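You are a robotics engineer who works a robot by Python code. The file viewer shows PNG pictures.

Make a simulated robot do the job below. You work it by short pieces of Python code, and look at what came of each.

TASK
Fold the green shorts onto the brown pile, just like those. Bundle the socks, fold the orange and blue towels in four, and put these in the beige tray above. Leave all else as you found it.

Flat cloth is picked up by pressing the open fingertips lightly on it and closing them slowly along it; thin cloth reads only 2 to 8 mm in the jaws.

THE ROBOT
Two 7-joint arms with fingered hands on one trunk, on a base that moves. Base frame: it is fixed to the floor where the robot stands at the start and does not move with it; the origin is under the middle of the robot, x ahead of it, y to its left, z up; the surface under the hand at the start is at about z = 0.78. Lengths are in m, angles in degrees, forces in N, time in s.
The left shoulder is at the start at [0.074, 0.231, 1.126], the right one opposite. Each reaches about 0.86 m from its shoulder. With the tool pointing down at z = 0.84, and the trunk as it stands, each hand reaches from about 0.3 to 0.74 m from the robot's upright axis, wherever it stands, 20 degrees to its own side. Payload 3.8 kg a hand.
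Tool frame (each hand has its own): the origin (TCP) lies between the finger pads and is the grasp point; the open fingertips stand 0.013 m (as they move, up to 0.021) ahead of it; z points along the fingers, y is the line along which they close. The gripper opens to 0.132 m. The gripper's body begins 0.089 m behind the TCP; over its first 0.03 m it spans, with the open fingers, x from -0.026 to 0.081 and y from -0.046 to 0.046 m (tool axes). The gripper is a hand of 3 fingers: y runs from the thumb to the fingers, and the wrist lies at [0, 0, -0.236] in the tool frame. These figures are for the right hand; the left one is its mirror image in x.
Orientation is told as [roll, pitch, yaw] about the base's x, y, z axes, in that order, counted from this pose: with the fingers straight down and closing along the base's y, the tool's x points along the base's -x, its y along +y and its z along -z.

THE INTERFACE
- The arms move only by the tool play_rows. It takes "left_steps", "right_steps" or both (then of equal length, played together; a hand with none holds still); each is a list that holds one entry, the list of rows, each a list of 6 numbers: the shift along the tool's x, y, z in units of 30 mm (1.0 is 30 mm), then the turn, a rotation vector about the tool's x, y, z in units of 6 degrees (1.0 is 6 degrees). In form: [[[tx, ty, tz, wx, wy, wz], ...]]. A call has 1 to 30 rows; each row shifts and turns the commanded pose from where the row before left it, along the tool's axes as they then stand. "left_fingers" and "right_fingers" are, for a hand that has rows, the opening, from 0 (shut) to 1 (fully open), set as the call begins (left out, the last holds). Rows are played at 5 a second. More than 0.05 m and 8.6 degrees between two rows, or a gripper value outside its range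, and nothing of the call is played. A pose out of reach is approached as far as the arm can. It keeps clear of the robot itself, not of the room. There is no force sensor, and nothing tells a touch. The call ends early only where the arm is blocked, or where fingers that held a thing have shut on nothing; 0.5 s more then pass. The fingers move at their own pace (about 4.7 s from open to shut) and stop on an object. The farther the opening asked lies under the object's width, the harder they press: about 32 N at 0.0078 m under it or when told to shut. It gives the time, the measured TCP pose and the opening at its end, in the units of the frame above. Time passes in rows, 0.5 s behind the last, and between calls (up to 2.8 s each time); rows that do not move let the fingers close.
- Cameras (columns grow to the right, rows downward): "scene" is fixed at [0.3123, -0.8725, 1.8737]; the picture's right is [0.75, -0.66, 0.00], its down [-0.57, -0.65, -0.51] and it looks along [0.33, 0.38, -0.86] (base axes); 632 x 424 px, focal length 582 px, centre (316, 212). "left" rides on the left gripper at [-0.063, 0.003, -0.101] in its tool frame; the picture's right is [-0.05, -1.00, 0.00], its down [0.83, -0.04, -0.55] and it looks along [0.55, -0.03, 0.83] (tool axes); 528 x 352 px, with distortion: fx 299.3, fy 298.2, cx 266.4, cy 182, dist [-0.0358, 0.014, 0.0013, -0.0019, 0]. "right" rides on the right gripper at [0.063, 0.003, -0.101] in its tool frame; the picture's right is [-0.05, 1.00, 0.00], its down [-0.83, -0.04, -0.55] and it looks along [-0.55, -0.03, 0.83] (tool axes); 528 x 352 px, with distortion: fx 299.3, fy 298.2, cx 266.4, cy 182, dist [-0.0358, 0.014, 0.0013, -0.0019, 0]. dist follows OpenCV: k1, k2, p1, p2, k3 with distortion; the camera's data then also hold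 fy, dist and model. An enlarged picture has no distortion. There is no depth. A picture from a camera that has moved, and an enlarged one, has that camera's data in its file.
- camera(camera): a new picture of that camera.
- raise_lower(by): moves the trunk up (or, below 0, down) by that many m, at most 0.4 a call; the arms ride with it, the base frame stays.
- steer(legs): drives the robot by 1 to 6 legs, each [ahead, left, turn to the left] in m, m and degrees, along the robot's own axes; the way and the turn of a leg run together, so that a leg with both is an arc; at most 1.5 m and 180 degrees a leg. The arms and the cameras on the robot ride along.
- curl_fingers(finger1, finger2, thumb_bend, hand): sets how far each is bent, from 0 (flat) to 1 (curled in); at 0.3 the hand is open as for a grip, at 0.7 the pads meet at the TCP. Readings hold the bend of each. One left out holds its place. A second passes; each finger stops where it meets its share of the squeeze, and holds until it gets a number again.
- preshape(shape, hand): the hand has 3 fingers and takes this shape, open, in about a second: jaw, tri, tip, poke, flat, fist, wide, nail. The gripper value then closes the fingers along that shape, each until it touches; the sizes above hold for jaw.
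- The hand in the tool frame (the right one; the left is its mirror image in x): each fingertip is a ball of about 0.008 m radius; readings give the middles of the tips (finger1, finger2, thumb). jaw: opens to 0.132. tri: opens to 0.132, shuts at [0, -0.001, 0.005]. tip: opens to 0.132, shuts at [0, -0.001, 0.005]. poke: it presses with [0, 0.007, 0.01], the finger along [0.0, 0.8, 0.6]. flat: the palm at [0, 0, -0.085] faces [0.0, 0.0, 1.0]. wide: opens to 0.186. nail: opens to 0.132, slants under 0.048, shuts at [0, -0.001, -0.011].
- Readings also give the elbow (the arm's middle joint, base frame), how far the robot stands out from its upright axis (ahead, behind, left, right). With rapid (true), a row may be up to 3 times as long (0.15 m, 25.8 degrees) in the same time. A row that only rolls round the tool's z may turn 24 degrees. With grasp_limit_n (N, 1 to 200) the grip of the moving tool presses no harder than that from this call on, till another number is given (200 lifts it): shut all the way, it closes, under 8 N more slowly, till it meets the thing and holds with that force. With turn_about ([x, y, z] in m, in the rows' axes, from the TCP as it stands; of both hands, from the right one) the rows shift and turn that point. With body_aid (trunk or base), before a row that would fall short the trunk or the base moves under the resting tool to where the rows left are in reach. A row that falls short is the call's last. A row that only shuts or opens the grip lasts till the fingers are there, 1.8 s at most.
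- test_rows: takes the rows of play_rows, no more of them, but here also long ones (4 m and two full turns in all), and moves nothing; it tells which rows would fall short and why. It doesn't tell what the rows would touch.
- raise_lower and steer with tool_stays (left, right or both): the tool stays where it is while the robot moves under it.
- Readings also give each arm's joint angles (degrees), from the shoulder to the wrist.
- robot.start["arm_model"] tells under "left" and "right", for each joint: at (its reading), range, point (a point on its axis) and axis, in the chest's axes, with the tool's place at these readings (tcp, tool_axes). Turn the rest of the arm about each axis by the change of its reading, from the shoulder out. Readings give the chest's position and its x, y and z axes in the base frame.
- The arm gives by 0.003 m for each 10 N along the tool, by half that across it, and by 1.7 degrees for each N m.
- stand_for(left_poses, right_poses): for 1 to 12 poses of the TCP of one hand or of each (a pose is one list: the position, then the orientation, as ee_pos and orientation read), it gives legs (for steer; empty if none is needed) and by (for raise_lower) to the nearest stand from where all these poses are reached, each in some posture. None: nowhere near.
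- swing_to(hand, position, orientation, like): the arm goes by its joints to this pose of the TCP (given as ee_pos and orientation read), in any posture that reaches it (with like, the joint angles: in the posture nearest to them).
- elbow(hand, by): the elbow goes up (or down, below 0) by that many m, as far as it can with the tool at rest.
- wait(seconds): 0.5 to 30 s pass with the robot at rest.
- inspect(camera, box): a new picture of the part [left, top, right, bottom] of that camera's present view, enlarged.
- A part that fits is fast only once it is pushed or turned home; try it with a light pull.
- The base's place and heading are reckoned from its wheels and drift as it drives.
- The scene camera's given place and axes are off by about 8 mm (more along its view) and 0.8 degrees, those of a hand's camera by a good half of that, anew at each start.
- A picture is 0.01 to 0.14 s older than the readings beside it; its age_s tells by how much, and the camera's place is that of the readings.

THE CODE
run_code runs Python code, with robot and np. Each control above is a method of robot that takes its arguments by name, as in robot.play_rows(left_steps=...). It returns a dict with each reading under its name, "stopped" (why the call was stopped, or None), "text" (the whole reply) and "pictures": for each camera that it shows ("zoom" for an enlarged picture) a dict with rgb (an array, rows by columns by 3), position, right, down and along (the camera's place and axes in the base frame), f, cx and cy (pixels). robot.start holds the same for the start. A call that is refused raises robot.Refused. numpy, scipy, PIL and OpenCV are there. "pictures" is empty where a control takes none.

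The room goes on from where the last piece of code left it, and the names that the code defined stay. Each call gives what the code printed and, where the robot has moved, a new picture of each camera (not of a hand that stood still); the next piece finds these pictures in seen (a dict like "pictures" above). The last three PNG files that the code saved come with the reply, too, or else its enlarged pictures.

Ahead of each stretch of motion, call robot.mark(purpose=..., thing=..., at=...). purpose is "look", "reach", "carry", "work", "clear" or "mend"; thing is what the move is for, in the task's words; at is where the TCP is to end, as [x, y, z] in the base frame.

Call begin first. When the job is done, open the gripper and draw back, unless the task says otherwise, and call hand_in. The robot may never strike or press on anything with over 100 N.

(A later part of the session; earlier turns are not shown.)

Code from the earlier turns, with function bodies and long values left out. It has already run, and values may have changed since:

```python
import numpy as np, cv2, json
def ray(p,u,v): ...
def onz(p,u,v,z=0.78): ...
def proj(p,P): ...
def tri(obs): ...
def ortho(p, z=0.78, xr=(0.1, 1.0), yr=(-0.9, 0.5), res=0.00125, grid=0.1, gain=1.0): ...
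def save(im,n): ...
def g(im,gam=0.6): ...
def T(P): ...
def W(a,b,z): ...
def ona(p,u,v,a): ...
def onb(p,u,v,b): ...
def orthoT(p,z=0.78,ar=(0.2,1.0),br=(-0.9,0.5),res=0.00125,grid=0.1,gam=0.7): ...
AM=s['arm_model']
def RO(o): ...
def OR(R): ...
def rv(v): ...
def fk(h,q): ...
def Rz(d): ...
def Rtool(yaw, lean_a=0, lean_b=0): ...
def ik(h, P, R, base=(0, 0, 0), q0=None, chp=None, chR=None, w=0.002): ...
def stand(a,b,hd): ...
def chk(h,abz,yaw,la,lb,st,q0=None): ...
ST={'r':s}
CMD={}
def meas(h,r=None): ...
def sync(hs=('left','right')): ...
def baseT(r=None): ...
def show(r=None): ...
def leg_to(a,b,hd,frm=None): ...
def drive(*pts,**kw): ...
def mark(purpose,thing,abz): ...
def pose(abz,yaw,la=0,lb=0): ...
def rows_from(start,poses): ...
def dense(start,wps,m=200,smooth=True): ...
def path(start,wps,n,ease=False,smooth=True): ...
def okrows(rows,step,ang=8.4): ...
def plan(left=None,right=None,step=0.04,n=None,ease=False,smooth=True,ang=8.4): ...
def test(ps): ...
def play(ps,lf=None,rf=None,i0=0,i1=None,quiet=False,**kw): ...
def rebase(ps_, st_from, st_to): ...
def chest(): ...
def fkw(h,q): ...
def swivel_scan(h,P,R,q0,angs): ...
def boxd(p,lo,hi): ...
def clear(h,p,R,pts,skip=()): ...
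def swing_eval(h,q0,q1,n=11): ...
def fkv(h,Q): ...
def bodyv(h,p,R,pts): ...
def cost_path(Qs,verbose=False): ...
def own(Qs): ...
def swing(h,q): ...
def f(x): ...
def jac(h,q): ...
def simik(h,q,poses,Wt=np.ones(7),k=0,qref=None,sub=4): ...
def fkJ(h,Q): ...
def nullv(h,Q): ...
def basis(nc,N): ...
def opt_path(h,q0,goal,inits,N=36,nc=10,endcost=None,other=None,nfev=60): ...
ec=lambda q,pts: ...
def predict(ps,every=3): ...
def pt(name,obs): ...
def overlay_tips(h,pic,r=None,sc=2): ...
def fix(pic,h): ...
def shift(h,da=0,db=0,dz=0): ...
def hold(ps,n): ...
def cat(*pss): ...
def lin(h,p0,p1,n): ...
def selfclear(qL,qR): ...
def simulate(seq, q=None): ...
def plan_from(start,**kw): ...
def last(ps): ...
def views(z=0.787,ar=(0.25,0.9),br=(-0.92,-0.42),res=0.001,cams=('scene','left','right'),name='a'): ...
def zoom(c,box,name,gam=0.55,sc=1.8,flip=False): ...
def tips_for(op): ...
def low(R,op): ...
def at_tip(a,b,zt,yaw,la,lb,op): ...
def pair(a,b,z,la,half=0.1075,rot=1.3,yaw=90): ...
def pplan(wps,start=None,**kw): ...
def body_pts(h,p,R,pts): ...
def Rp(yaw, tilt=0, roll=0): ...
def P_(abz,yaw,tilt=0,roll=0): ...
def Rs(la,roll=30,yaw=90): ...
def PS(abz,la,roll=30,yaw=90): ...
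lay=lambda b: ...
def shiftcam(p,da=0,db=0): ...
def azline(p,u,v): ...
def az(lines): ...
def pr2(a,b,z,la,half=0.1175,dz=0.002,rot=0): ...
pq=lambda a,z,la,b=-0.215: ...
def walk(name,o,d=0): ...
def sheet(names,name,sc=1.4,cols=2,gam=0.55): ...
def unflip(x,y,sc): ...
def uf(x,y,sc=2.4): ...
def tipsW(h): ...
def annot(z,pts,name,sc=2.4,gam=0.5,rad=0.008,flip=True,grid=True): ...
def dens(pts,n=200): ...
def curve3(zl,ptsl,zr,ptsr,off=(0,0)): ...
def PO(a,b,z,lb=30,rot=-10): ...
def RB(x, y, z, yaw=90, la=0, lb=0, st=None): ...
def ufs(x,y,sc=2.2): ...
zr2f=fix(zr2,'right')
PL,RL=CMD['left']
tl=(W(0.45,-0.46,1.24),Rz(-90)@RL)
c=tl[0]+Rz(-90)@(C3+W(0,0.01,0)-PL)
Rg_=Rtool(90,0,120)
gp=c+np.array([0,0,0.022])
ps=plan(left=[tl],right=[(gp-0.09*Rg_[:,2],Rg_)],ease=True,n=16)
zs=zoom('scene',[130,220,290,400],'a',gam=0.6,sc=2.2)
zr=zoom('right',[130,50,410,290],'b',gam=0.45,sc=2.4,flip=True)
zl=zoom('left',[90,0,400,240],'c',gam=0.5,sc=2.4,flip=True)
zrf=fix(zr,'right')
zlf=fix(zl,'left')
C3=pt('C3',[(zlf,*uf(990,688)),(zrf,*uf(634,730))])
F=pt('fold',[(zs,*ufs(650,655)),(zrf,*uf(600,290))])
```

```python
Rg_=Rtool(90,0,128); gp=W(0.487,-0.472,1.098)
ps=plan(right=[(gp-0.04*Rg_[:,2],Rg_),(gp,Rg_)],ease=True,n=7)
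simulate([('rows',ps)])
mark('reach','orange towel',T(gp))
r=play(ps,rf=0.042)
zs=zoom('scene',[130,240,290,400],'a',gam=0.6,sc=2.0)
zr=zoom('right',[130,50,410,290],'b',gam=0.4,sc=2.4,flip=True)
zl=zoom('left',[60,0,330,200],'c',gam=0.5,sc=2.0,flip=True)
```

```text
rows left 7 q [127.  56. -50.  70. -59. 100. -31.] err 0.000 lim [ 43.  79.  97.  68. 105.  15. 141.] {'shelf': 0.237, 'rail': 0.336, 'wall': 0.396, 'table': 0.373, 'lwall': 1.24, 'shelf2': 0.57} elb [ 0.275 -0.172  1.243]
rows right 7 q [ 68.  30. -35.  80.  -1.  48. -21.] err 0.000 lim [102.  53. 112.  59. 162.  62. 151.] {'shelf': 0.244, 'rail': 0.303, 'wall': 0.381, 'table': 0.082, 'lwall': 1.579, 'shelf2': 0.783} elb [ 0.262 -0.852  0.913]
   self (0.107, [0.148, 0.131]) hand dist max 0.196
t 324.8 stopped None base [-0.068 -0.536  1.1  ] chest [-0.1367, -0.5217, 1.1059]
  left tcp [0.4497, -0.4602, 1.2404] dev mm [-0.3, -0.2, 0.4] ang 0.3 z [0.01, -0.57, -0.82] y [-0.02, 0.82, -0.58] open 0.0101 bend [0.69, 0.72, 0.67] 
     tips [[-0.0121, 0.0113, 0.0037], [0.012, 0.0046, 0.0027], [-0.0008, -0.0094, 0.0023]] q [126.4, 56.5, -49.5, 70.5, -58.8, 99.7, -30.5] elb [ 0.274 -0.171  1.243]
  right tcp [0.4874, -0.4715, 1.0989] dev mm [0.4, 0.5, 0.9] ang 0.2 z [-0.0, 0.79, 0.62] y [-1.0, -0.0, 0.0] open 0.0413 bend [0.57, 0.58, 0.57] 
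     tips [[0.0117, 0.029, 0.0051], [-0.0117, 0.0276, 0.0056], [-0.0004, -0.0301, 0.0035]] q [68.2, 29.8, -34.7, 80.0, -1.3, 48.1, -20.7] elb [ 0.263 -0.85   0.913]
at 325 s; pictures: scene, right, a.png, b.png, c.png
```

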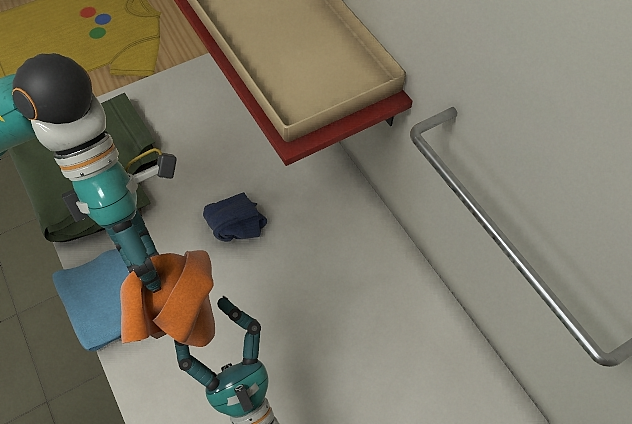

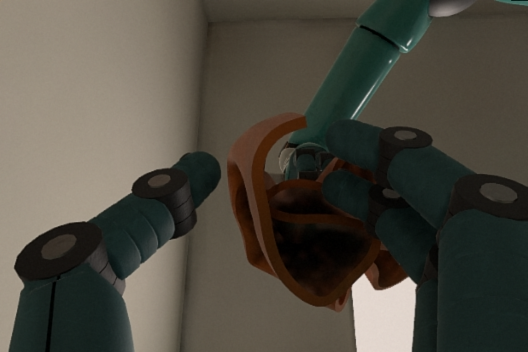

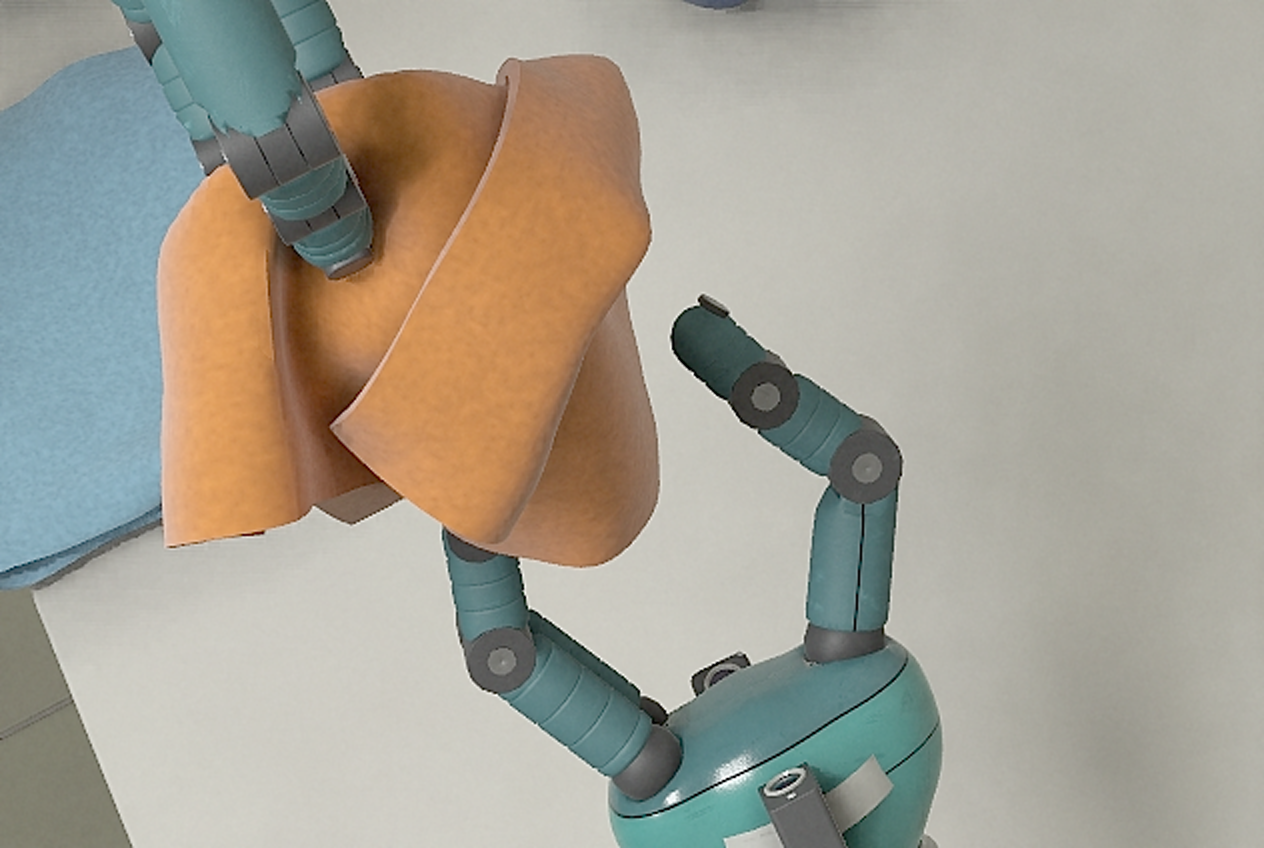

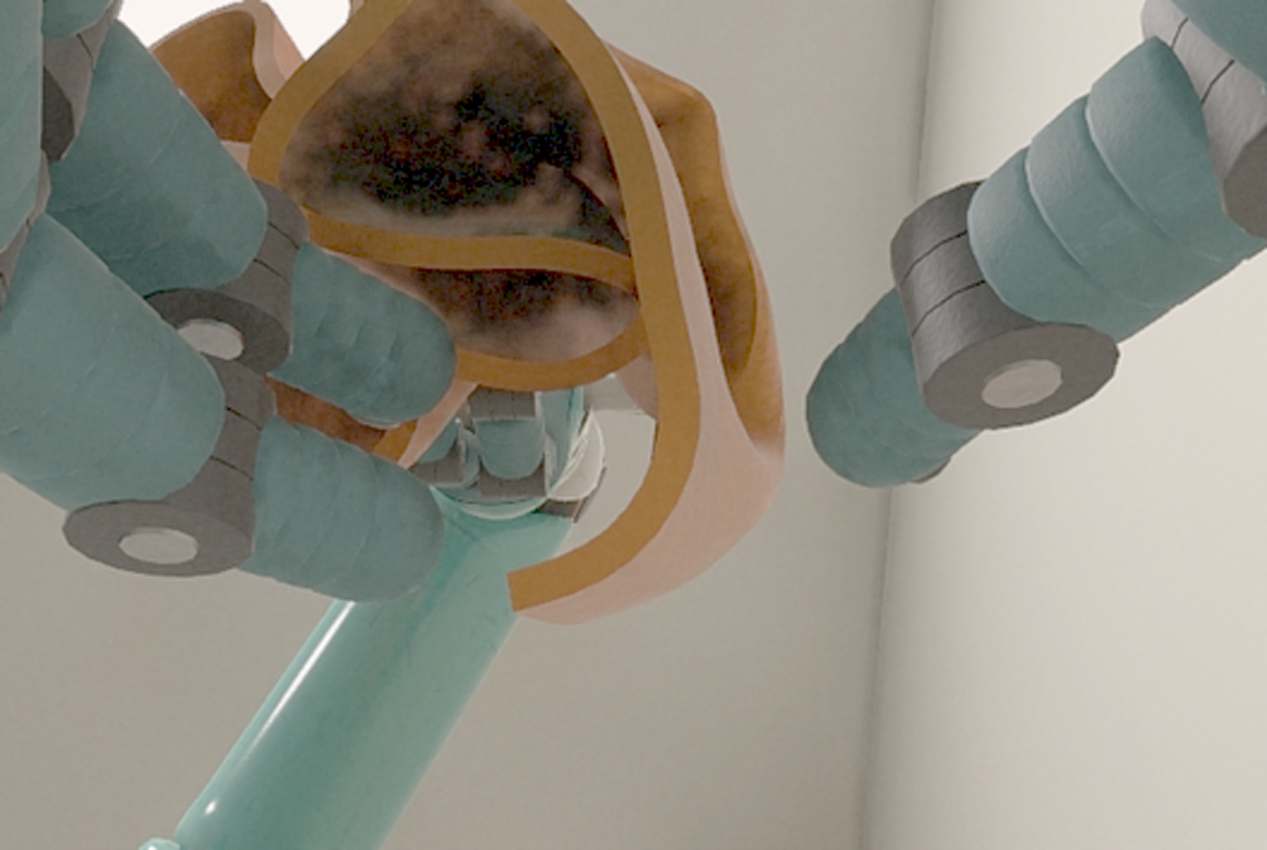

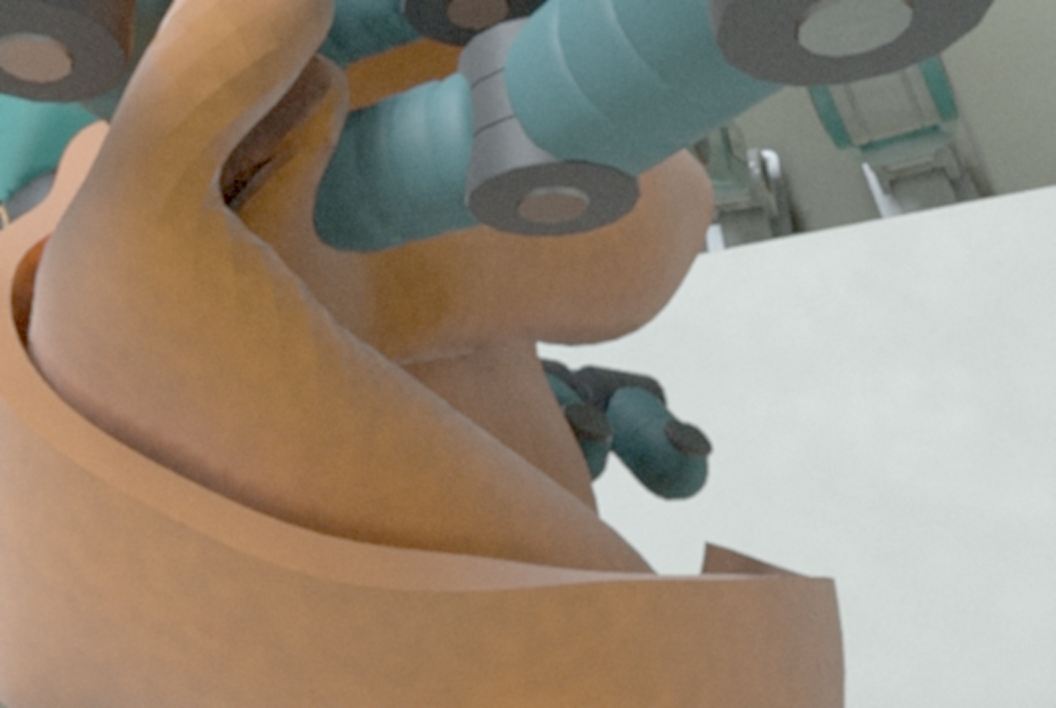

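```python
g1=(CMD['right'][0]+W(0.003,0.001,0.001),CMD['right'][1])
p0=hold(plan(right=[g1],n=2),6)
st0=last(p0)
RLn=CMD['left'][1]
p1=plan_from(st0,left=[(W(0.455,-0.415,1.215),RLn)],right=[pose((0.482,-0.52,1.125),90,0,100),pose((0.472,-0.545,1.175),90,8,62)],ease=True,n=10)
p2=plan_from(last(p1),left=[(W(0.455,-0.39,1.25),RLn),pose((0.45,-0.34,1.22),45,10,-45)],right=[pose((0.465,-0.56,1.205),90,16,36),pose((0.46,-0.57,1.22),90,25,10)],ease=True,n=10)
simulate([('rows',{'right':p0['right']}),('rows',p1),('rows',p2)])
mark('work','orange towel',T(g1[0]))
r=play(p0,rf=0.0); 
zr=zoom('right',[130,50,410,290],'b',gam=0.4,sc=2.0,flip=True)
```

```text
Traceback (most recent call last):
  File "code136", line 5, in <module>
    p1=plan_from(st0,left=[(W(0.455,-0.415,1.215),RLn)],right=[pose((0.482,-0.52,1.125),90,0,100),pose((0.472,-0.545,1.175),90,8,62)],ease=True,n=10)
  File "code31", line 31, in plan_from
    try: return plan(**kw)
                ~~~~^^^^^^
  File "code10", line 31, in plan
    raise ValueError('no plan')
ValueError: no plan
at 325 s; pictures: none, as the robot has not moved
```

```python
p1=plan_from(st0,left=[(W(0.455,-0.415,1.215),RLn)],right=[pose((0.482,-0.52,1.125),90,0,100),pose((0.472,-0.545,1.175),90,8,66)],ease=True)
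p2=plan_from(last(p1),left=[(W(0.455,-0.39,1.25),RLn),pose((0.45,-0.33,1.22),45,10,-45)],right=[pose((0.465,-0.56,1.205),90,16,38),pose((0.46,-0.57,1.22),90,25,10)],ease=True)
simulate([('rows',{'right':p0['right']}),('rows',p1),('rows',p2)])
mark('work','orange towel',T(g1[0]))
r=play(p0,rf=0.0); 
zr=zoom('right',[130,50,410,290],'b',gam=0.4,sc=2.0,flip=True)
```

```text
rows left 8 q [127.  56. -50.  70. -59. 100. -31.] err 0.000 lim [ 43.  79.  97.  68. 105.  15. 141.] {'shelf': 0.237, 'rail': 0.336, 'wall': 0.396, 'table': 0.373, 'lwall': 1.24, 'shelf2': 0.57} elb [ 0.275 -0.172  1.243]
rows right 8 q [ 69.  30. -35.  79.  -1.  48. -21.] err 0.000 lim [101.  53. 112.  64. 163.  67. 151.] {'shelf': 0.241, 'rail': 0.3, 'wall': 0.378, 'table': 0.083, 'lwall': 1.578, 'shelf2': 0.781} elb [ 0.264 -0.849  0.913]
   self (0.107, [0.148, 0.131]) hand dist max 0.147
rows left 10 q [121.  62. -48.  74. -58. 100. -35.] err 0.000 lim [ 44.  80.  97.  68. 105.  15. 137.] {'shelf': 0.206, 'rail': 0.327, 'wall': 0.391, 'table': 0.365, 'lwall': 1.206, 'shelf2': 0.552} elb [ 0.264 -0.138  1.224]
rows right 10 q [122.  75. -76.  99. -32.  42.  43.] err 0.000 lim [ 48.  57.  71.  45. 132.  69. 129.] {'shelf': 0.25, 'rail': 0.301, 'wall': 0.379, 'table': 0.1, 'lwall': 1.587, 'shelf2': 0.79} elb [ 0.243 -0.979  1.219]
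   self (0.094, [0.149, 0.138]) hand dist max 0.144
rows left 9 q [114.  81. -48.  83. -49.  88.   2.] err 0.000 lim [ 44.  66.  99.  61. 106.   9. 136.] {'shelf': 0.218, 'rail': 0.336, 'wall': 0.391, 'table': 0.371, 'lwall': 1.123, 'shelf2': 0.511} elb [ 0.193 -0.055  1.209]
rows right 9 q [159.  56. -96.  87. -64.  81.  67.] err 0.000 lim [ 11.  72.  51.  46. 100.  34. 105.] {'shelf': 0.316, 'rail': 0.328, 'wall': 0.406, 'table': 0.371, 'lwall': 1.654, 'shelf2': 0.86} elb [ 0.218 -0.861  1.36 ]
   self (0.118, [0.156, 0.135]) hand dist max 0.240
t 326.9 stopped None base [-0.068 -0.536  1.1  ] chest [-0.1367, -0.5218, 1.1059]
  left tcp [0.4497, -0.4602, 1.2404] dev mm [-0.3, -0.2, 0.4] ang 0.3 z [0.01, -0.57, -0.82] y [-0.02, 0.82, -0.58] open 0.0101 bend [0.69, 0.72, 0.67] 
     tips [[-0.0121, 0.0113, 0.0037], [0.012, 0.0046, 0.0027], [-0.0008, -0.0094, 0.0023]] q [126.4, 56.5, -49.5, 70.5, -58.8, 99.7, -30.5] elb [ 0.274 -0.171  1.243]
  right tcp [0.4898, -0.4713, 1.0994] dev mm [-0.2, -0.3, 0.4] ang 0.2 z [-0.0, 0.79, 0.62] y [-1.0, -0.0, 0.0] open 0.0 bend [0.71, 0.71, 0.7] 
     tips [[0.0127, 0.0046, 0.006], [-0.0121, 0.0055, 0.0071], [-0.0003, -0.01, 0.0051]] q [68.6, 29.6, -34.7, 79.3, -1.3, 48.4, -20.6] elb [ 0.264 -0.849  0.914]
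at 327 s; pictures: scene, right, b.png
```

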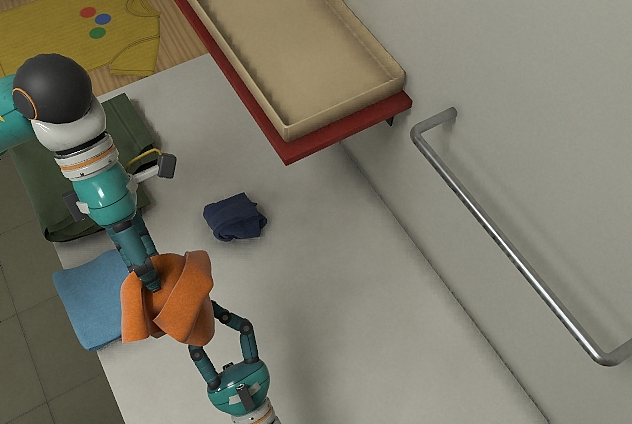

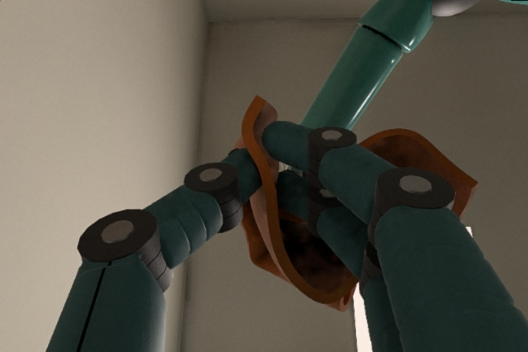

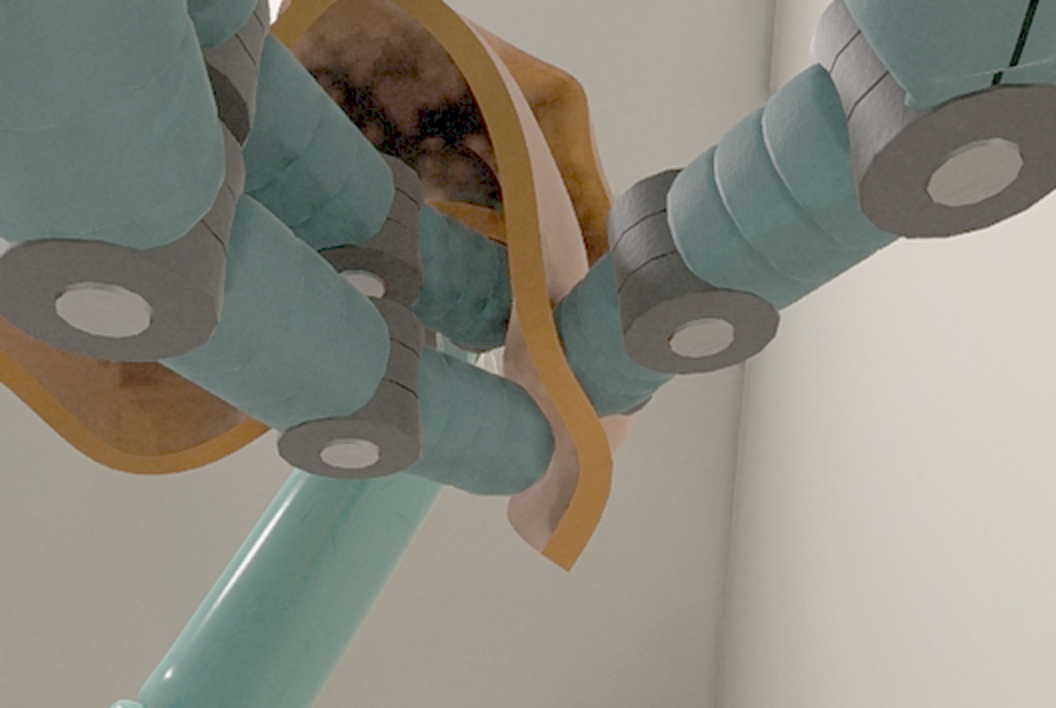

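```python
p1=plan(left=[(W(0.455,-0.418,1.20),RLn)],right=[pose((0.482,-0.52,1.118),90,0,100),pose((0.472,-0.548,1.155),90,8,68)],ease=True)
p2=plan_from(last(p1),left=[(W(0.455,-0.392,1.235),RLn),pose((0.45,-0.33,1.20),30,5,-48),pose((0.45,-0.30,1.10),90,0,-65)],right=[pose((0.467,-0.565,1.17),90,18,42),pose((0.46,-0.57,1.17),90,30,15)],ease=True)
p2={h:[last(p1)[h]]*2+p2[h] for h in p2}
simulate([('rows',p1),('rows',p2)])
mark('work','orange towel',(0.472,-0.548,1.155))
r=play(p1)
if not r['stopped']:
    mark('work','orange towel',(0.46,-0.57,1.17))
    r=play(p2,lf=0.05)
zs=zoom('scene',[100,200,340,424],'a',gam=0.6,sc=2.0)
zl=zoom('left',[90,20,440,330],'c',gam=0.5,sc=2.2,flip=True)
```

```text
rows left 10 q [119.  63. -48.  76. -58.  98. -34.] err 0.000 lim [ 44.  80.  97.  68. 105.  15. 138.] {'shelf': 0.198, 'rail': 0.324, 'wall': 0.391, 'table': 0.361, 'lwall': 1.201, 'shelf2': 0.549} elb [ 0.264 -0.133  1.216]
rows right 10 q [117.  76. -75. 101. -30.  39.  39.] err 0.000 lim [ 53.  57.  72.  43. 134.  69. 133.] {'shelf': 0.249, 'rail': 0.301, 'wall': 0.379, 'table': 0.099, 'lwall': 1.586, 'shelf2': 0.789} elb [ 0.242 -0.987  1.204]
   self (0.093, [0.149, 0.138]) hand dist max 0.144
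rows left 18 q [ 89.  87. -52.  83. -23.  78.  17.] err 0.000 lim [ 47.  60.  95.  61. 106.  11. 135.] {'shelf': 0.186, 'rail': 0.324, 'wall': 0.391, 'table': 0.285, 'lwall': 1.089, 'shelf2': 0.407} elb [ 0.163 -0.021  1.148]
rows right 18 q [157.  62. -99. 103. -72.  68.  78.] err 0.000 lim [13. 71. 48. 41. 92. 47. 94.] {'shelf': 0.315, 'rail': 0.325, 'wall': 0.403, 'table': 0.334, 'lwall': 1.655, 'shelf2': 0.86} elb [ 0.217 -0.894  1.346]
   self (0.099, [0.158, 0.14]) hand dist max 0.279
t 329.3 stopped None base [-0.068 -0.535  1.1  ] chest [-0.1368, -0.5216, 1.1059]
  left tcp [0.4551, -0.4183, 1.2] dev mm [0.1, -0.3, 0.0] ang 0.4 z [0.02, -0.58, -0.82] y [-0.01, 0.82, -0.58] open 0.0101 bend [0.69, 0.71, 0.67] 
     tips [[-0.0121, 0.0113, 0.0037], [0.012, 0.0046, 0.0027], [-0.0008, -0.0094, 0.0023]] q [119.1, 62.7, -48.1, 76.5, -58.3, 98.0, -34.2] elb [ 0.264 -0.133  1.215]
  right tcp [0.4722, -0.5481, 1.1551] dev mm [0.2, -0.1, 0.1] ang 0.3 z [0.14, 0.92, -0.37] y [-0.99, 0.13, -0.05] open 0.0 bend [0.73, 0.72, 0.7] 
     tips [[0.0127, 0.0, 0.0034], [-0.0107, 0.0026, 0.0061], [0.0, -0.0075, 0.0037]] q [116.1, 75.4, -73.7, 100.7, -30.8, 38.9, 39.5] elb [ 0.243 -0.987  1.201]
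t 334.1 stopped None base [-0.068 -0.535  1.1  ] chest [-0.1365, -0.5219, 1.105]
  left tcp [0.4498, -0.3007, 1.1] dev mm [-0.2, -0.7, 0.0] ang 0.3 z [-0.0, -0.91, -0.42] y [-1.0, 0.0, 0.0] open 0.0518 bend [0.55, 0.55, 0.54] 
     tips [[-0.0129, 0.0325, 0.0044], [0.0114, 0.0338, 0.0044], [-0.0002, -0.0356, 0.0044]] q [89.0, 87.0, -52.4, 83.5, -22.7, 77.5, 16.9] elb [ 0.163 -0.02   1.148]
  right tcp [0.4606, -0.57, 1.171] dev mm [0.6, 0.0, 1.0] ang 0.2 z [0.5, 0.23, -0.84] y [-0.87, 0.13, -0.48] open 0.0 bend [0.73, 0.72, 0.7] 
     tips [[0.0127, 0.0, 0.0034], [-0.0107, 0.0026, 0.0061], [0.0, -0.0075, 0.0037]] q [152.6, 62.1, -92.3, 102.5, -75.1, 71.4, 79.3] elb [ 0.228 -0.897  1.331]
at 335 s; pictures: scene, right, left, a.png, c.png
```

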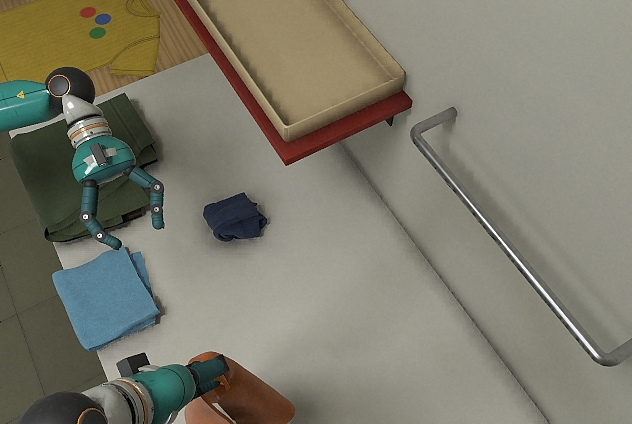

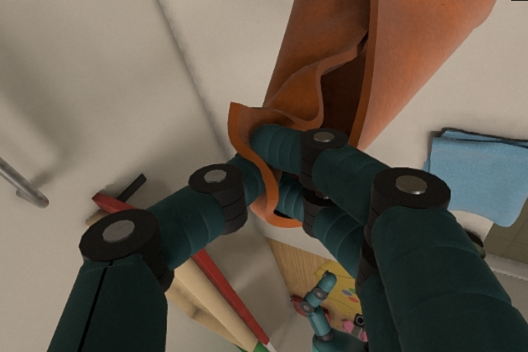

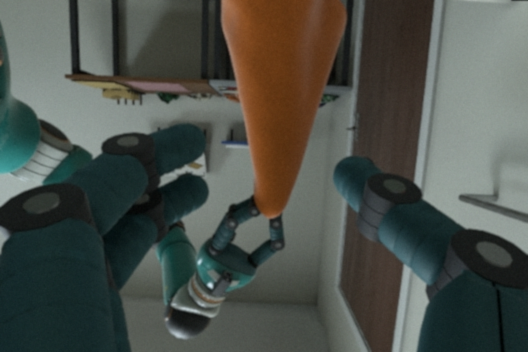

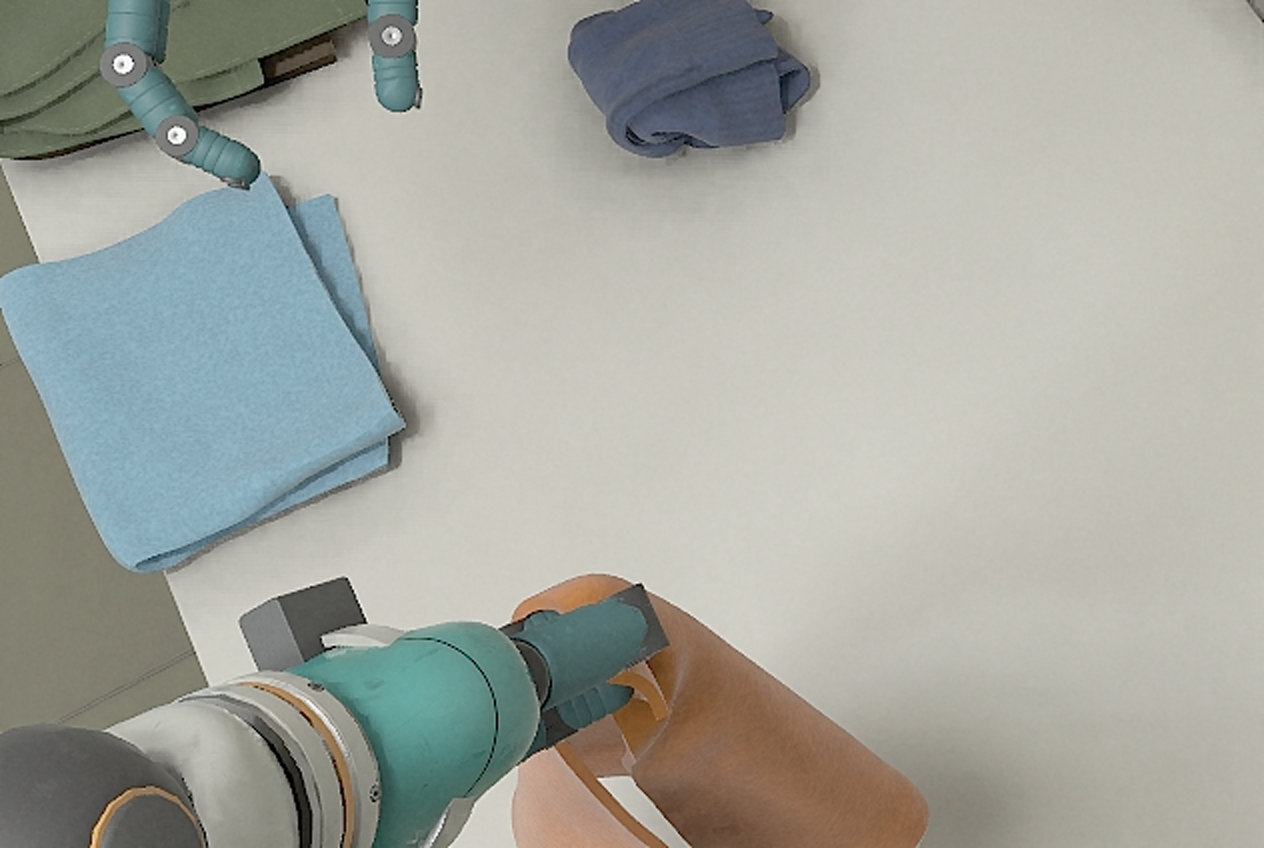

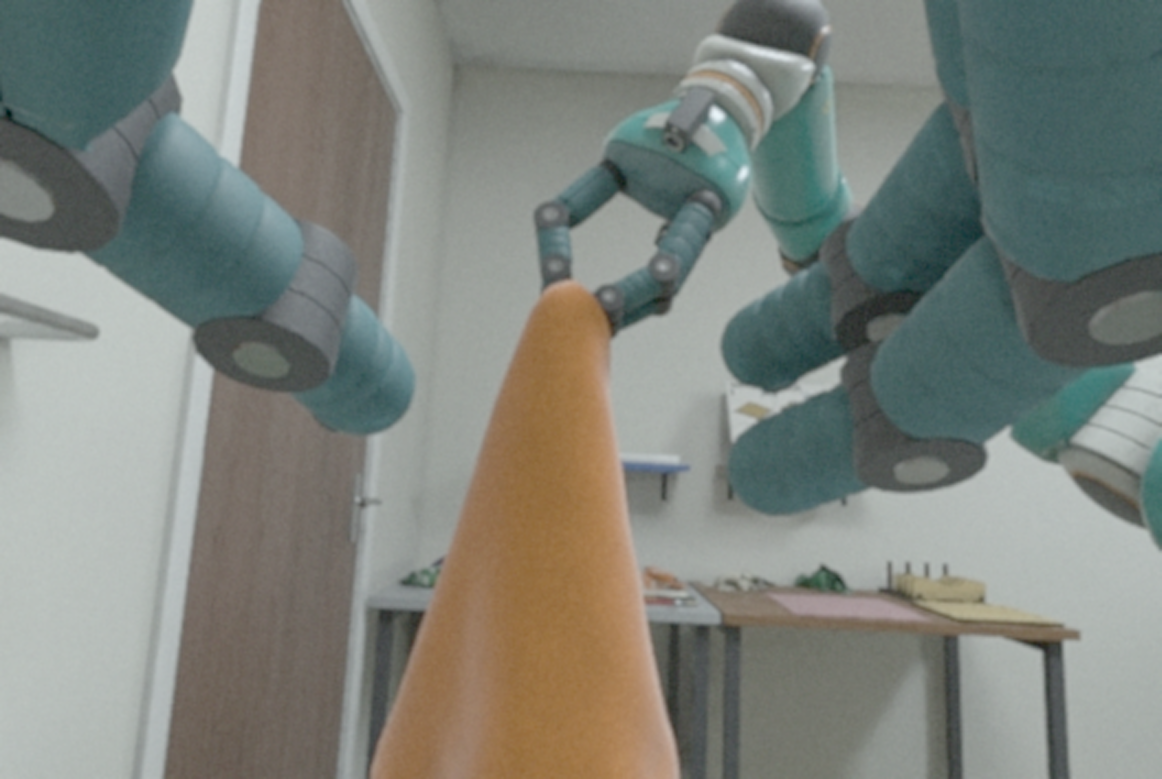

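```python
print(AM['right']['range'],AM['left']['range'])
qR=np.array(ST['r']['right_joint angles']); rg=np.array(AM['right']['range'])
def qtest(h,wps,q0=None,start=None):
    ps=plan_from(start or {},**{h:wps}); o=simik(h,ST['r'][h+'_joint angles'] if q0 is None else q0,ps[h]); p,R,pts=fkv(h,o); rg=np.array(AM[h]['range'])
    return np.round(o[-1]),round(float(np.linalg.norm(p-np.array([a[0] for a in ps[h]]),axis=1).max()),3),np.round(np.minimum(o-rg[:,0],rg[:,1]-o).min(0)),len(o)
for (a_,b_,z_) in[(0.50,-0.58,1.15),(0.48,-0.68,1.15)]:
  for rot,la,th in[(-60,15,0),(-75,10,10),(-90,0,15),(-90,10,10),(-45,25,-20),(-30,30,-35),(-60,15,-20),(0,30,-45)]:
    print(a_,b_,z_,rot,la,th,*qtest('right',[(W(a_,b_,z_),Rz(rot)@Rtool(90,la,th))]))
zr=zoom('right',[230,0,528,200],'b',gam=0.45,sc=2.0,flip=True)
zl=zoom('left',[180,0,400,150],'c',gam=0.5,sc=2.0,flip=True)
```

```text
[[-66.0, 170.0], [-23.0, 147.0], [-147.0, 147.0], [2.0, 144.0], [-164.0, 164.0], [-115.0, 115.0], [-172.0, 172.0]] [[-66.0, 170.0], [-23.0, 147.0], [-147.0, 147.0], [2.0, 144.0], [-164.0, 164.0], [-115.0, 115.0], [-172.0, 172.0]]
0.5 -0.58 1.15 -60 15 0 [ 151.   33. -104.   56.  -61.  102.  109.] 0.0 [15. 56. 43. 45. 90. 13. 63.] 8
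0.5 -0.58 1.15 -75 10 10 [ 153.   40. -104.   67.  -61.   93.  129.] 0.0 [15. 63. 43. 44. 89. 22. 43.] 9
0.5 -0.58 1.15 -90 0 15 [ 153.   46. -103.   74.  -60.   85.  146.] 0.0 [15. 69. 44. 43. 89. 30. 26.] 11
0.5 -0.58 1.15 -90 10 10 [ 153.   37. -106.   62.  -59.   97.  142.] 0.0 [14. 60. 41. 43. 89. 18. 30.] 11
0.5 -0.58 1.15 -45 25 -20 [ 150.   18. -110.   38.  -68.  115.   80.] 0.003 [15. 41. 37. 36. 90.  0. 86.] 7
0.5 -0.58 1.15 -30 30 -35 [ 151.   15. -113.   44.  -75.  115.   64.] 0.003 [14. 38. 34. 42. 89.  0. 92.] 7
0.5 -0.58 1.15 -60 15 -20 [ 140.   -8. -116.    2.  -65.  115.   64.] 0.127 [15. 15. 31.  0. 91.  0. 81.] 9
0.5 -0.58 1.15 0 30 -45 [ 156.   26. -109.   76.  -85.  103.   54.] 0.0 [13. 49. 38. 45. 79. 12. 95.] 8
0.48 -0.68 1.15 -60 15 0 [ 154.   52. -106.   76.  -63.  100.  110.] 0.0 [15. 75. 41. 43. 90. 15. 62.] 8
0.48 -0.68 1.15 -75 10 10 [ 155.   57. -105.   83.  -63.   92.  128.] 0.0 [14. 80. 42. 42. 89. 23. 44.] 9
0.48 -0.68 1.15 -90 0 15 [ 155.   63. -105.   88.  -63.   86.  143.] 0.0 [15. 84. 42. 42. 89. 29. 29.] 11
0.48 -0.68 1.15 -90 10 10 [ 156.   54. -108.   80.  -62.   95.  141.] 0.0 [13. 77. 39. 42. 89. 20. 31.] 11
0.48 -0.68 1.15 -45 25 -20 [ 153.   40. -110.   69.  -69.  111.   88.] 0.0 [14. 63. 37. 45. 90.  4. 84.] 7
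0.48 -0.68 1.15 -30 30 -35 [ 154.   37. -112.   75.  -76.  112.   73.] 0.0 [13. 60. 35. 45. 88.  3. 93.] 7
0.48 -0.68 1.15 -60 15 -20 [ 149.   36. -112.   50.  -57.  115.   93.] 0.01 [15. 59. 35. 45. 91.  0. 78.] 9
0.48 -0.68 1.15 0 30 -45 [ 158.   45. -110.   98.  -89.  102.   58.] 0.0 [12. 68. 37. 43. 75. 13. 96.] 8
at 339 s; pictures: b.png, c.png
```

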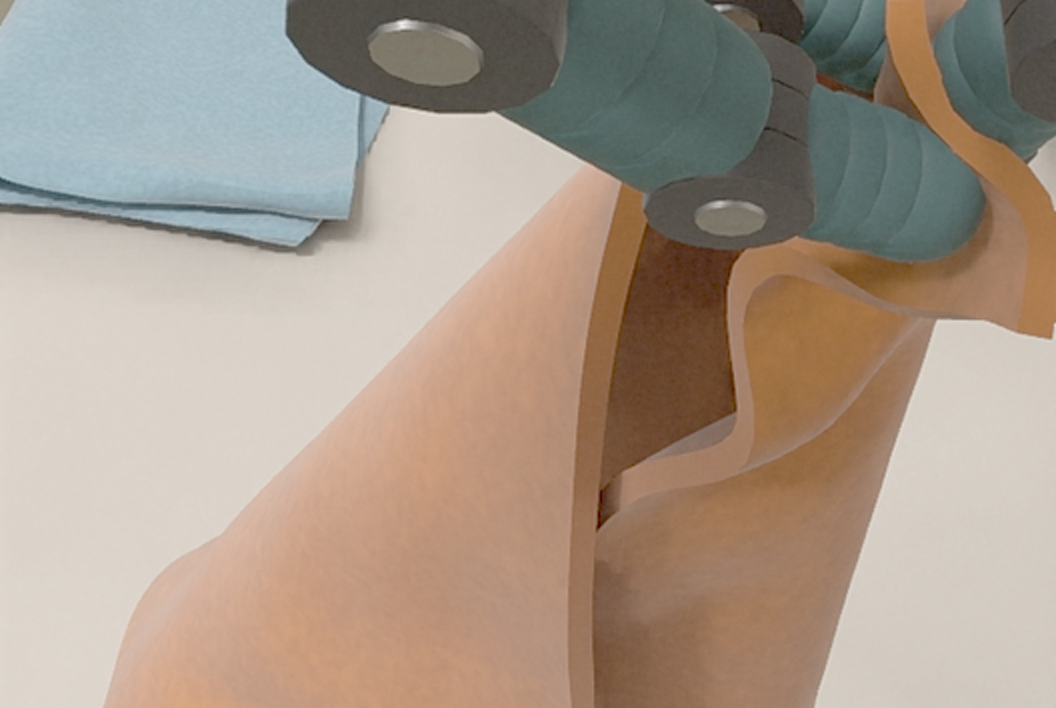

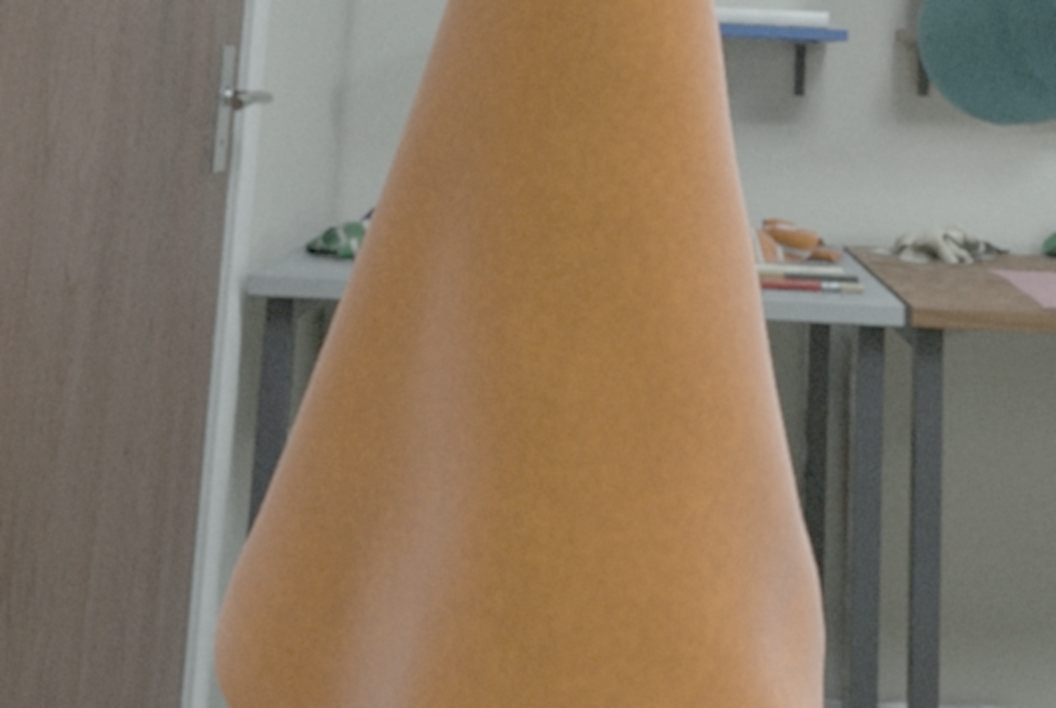

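```python
RR=CMD['right'][1]
ps=plan(left=[pose((0.47,-0.26,1.07),90,8,-22)],right=[(W(0.60,-0.72,1.15),Rz(45)@RR)],ease=True,step=0.03)
simulate([('rows',ps)])
mark('carry','orange towel',(0.60,-0.72,1.15))
r=play(ps)
zl=zoom('left',[90,40,440,352],'c',gam=0.5,sc=2.4,flip=True)
zs=zoom('scene',[230,250,480,424],'a',gam=0.6,sc=1.8)
```

```text
rows left 9 q [109.  84. -62.  90. -63.  88.  36.] err 0.000 lim [ 61.  60.  85.  54. 101.  27. 136.] {'shelf': 0.173, 'rail': 0.363, 'wall': 0.405, 'table': 0.277, 'lwall': 1.09, 'shelf2': 0.41} elb [ 0.184 -0.043  1.192]
rows right 9 q [130.  61. -81.  49. -53.  87. -18.] err 0.000 lim [19. 77. 55. 42. 90. 28. 99.] {'shelf': 0.341, 'rail': 0.208, 'wall': 0.285, 'table': 0.357, 'lwall': 1.681, 'shelf2': 0.892} elb [ 0.282 -0.908  1.243]
   self (0.253, [0.183, 0.15]) hand dist max 0.485
t 341.1 stopped None base [-0.068 -0.536  1.1  ] chest [-0.1366, -0.5218, 1.105]
  left tcp [0.4702, -0.2603, 1.0707] dev mm [0.2, -0.3, 0.7] ang 0.5 z [0.15, -0.37, -0.92] y [-0.99, -0.06, -0.14] open 0.0518 bend [0.55, 0.55, 0.54] 
     tips [[-0.0129, 0.0325, 0.0044], [0.0114, 0.0338, 0.0044], [-0.0002, -0.0356, 0.0044]] q [108.4, 84.2, -60.1, 89.9, -63.8, 88.3, 36.8] elb [ 0.185 -0.043  1.19 ]
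  right tcp [0.6004, -0.7199, 1.1503] dev mm [0.4, 0.1, 0.3] ang 0.4 z [0.2, 0.51, -0.83] y [-0.7, -0.52, -0.49] open 0.0 bend [0.74, 0.72, 0.71] 
     tips [[0.0118, -0.0004, 0.0028], [-0.0107, 0.0026, 0.0061], [0.0004, -0.0072, 0.0027]] q [128.8, 60.9, -79.6, 49.7, -54.1, 86.6, -17.0] elb [ 0.282 -0.91   1.241]
at 342 s; pictures: scene, right, left, c.png, a.png
```

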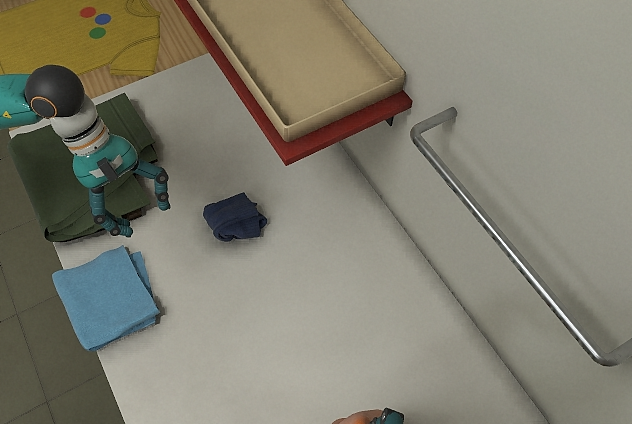

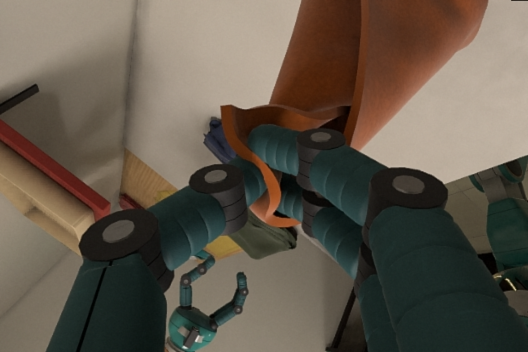

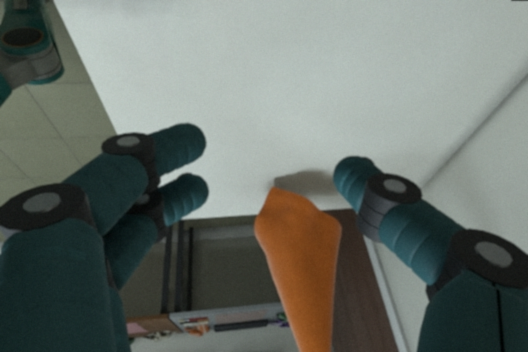

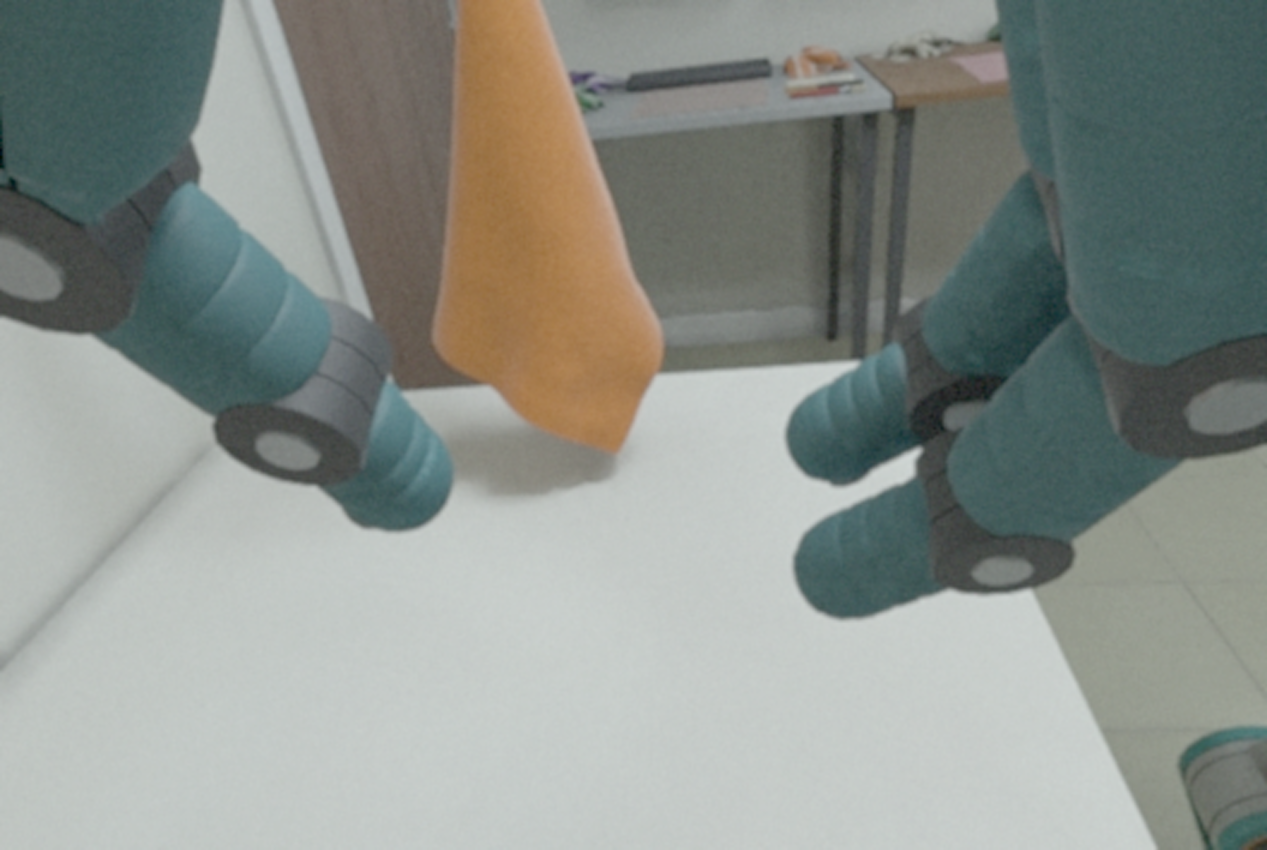

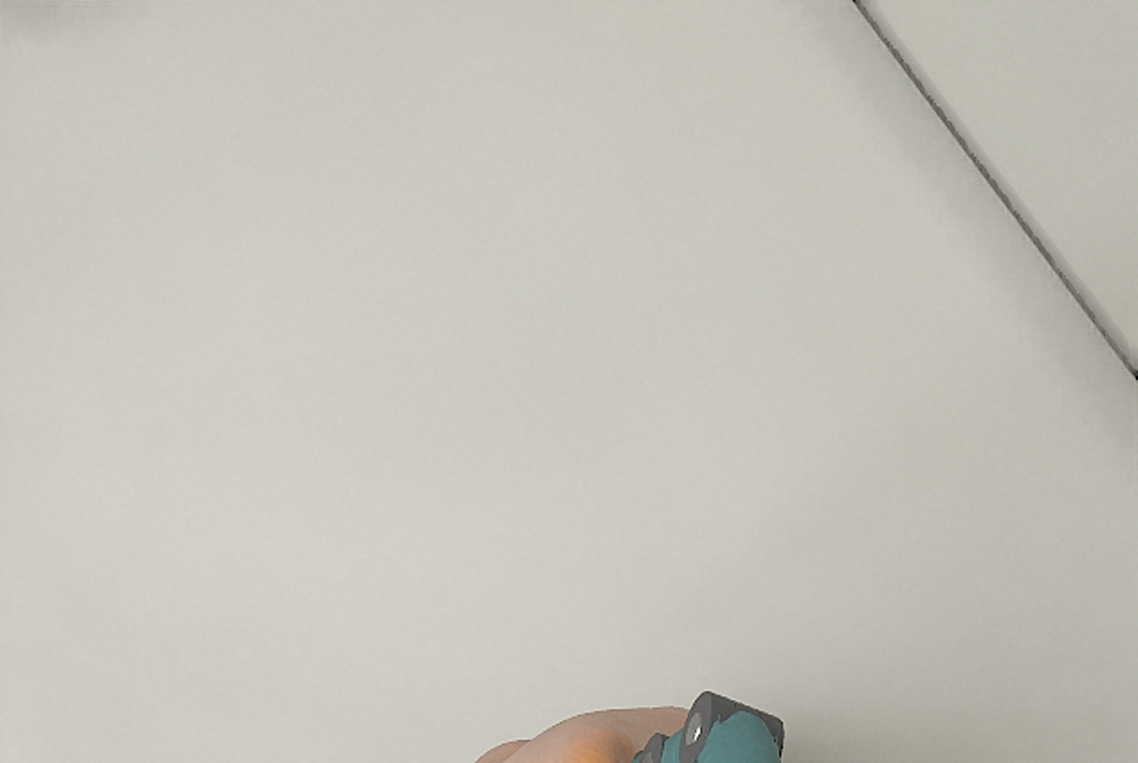

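```python
zlf=fix(zl,'left')
for z_ in(0.78,0.79,0.80): print(T(onz(zlf,*uf(617,455),z_)))
print('table right edge',T(onz(zlf,*uf(700,372),0.779)),'front',T(onz(zlf,*uf(1100,725),0.779)),'wall',T(onz(zlf,*uf(100,565),0.779)))
R45=CMD['right'][1]
ps=plan(right=[(W(0.585,-0.70,1.13),R45),(W(0.555,-0.665,1.09),R45),(W(0.51,-0.615,1.025),Rz(8)@R45)],step=0.02,ease=True)
mark('work','orange towel',(0.51,-0.615,1.025))
r=play(ps)
zl=zoom('left',[130,90,420,320],'c',gam=0.5,sc=2.4,flip=True)
zs=zoom('scene',[170,270,420,424],'a',gam=0.6,sc=1.8)
```

```text
[ 0.562 -0.707  0.78 ]
[ 0.559 -0.692  0.79 ]
[ 0.556 -0.677  0.8  ]
table right edge [ 0.498 -0.848  0.779] front [ 0.284 -0.444  0.779] wall [ 0.952 -0.583  0.779]
t 345.1 stopped None base [-0.068 -0.536  1.1  ] chest [-0.1359, -0.5218, 1.104]
  left tcp [0.4698, -0.2608, 1.0703] dev mm [-0.2, -0.8, 0.3] ang 0.4 z [0.15, -0.37, -0.92] y [-0.99, -0.06, -0.13] open 0.0518 bend [0.55, 0.55, 0.54] 
     tips [[-0.0129, 0.0325, 0.0044], [0.0114, 0.0338, 0.0044], [-0.0002, -0.0356, 0.0044]] q [110.4, 84.8, -62.9, 90.2, -62.8, 87.4, 36.5] elb [ 0.183 -0.043  1.194]
  right tcp [0.5102, -0.6152, 1.0248] dev mm [0.2, -0.2, -0.2] ang 0.3 z [0.12, 0.54, -0.83] y [-0.63, -0.61, -0.48] open 0.0 bend [0.74, 0.72, 0.71] 
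     tips [[0.0118, -0.0004, 0.0028], [-0.0107, 0.0026, 0.0061], [0.0004, -0.0072, 0.0027]] q [120.3, 68.1, -82.3, 90.8, -57.6, 62.4, -2.6] elb [ 0.27  -0.953  1.205]
at 346 s; pictures: scene, right, c.png, a.png
```

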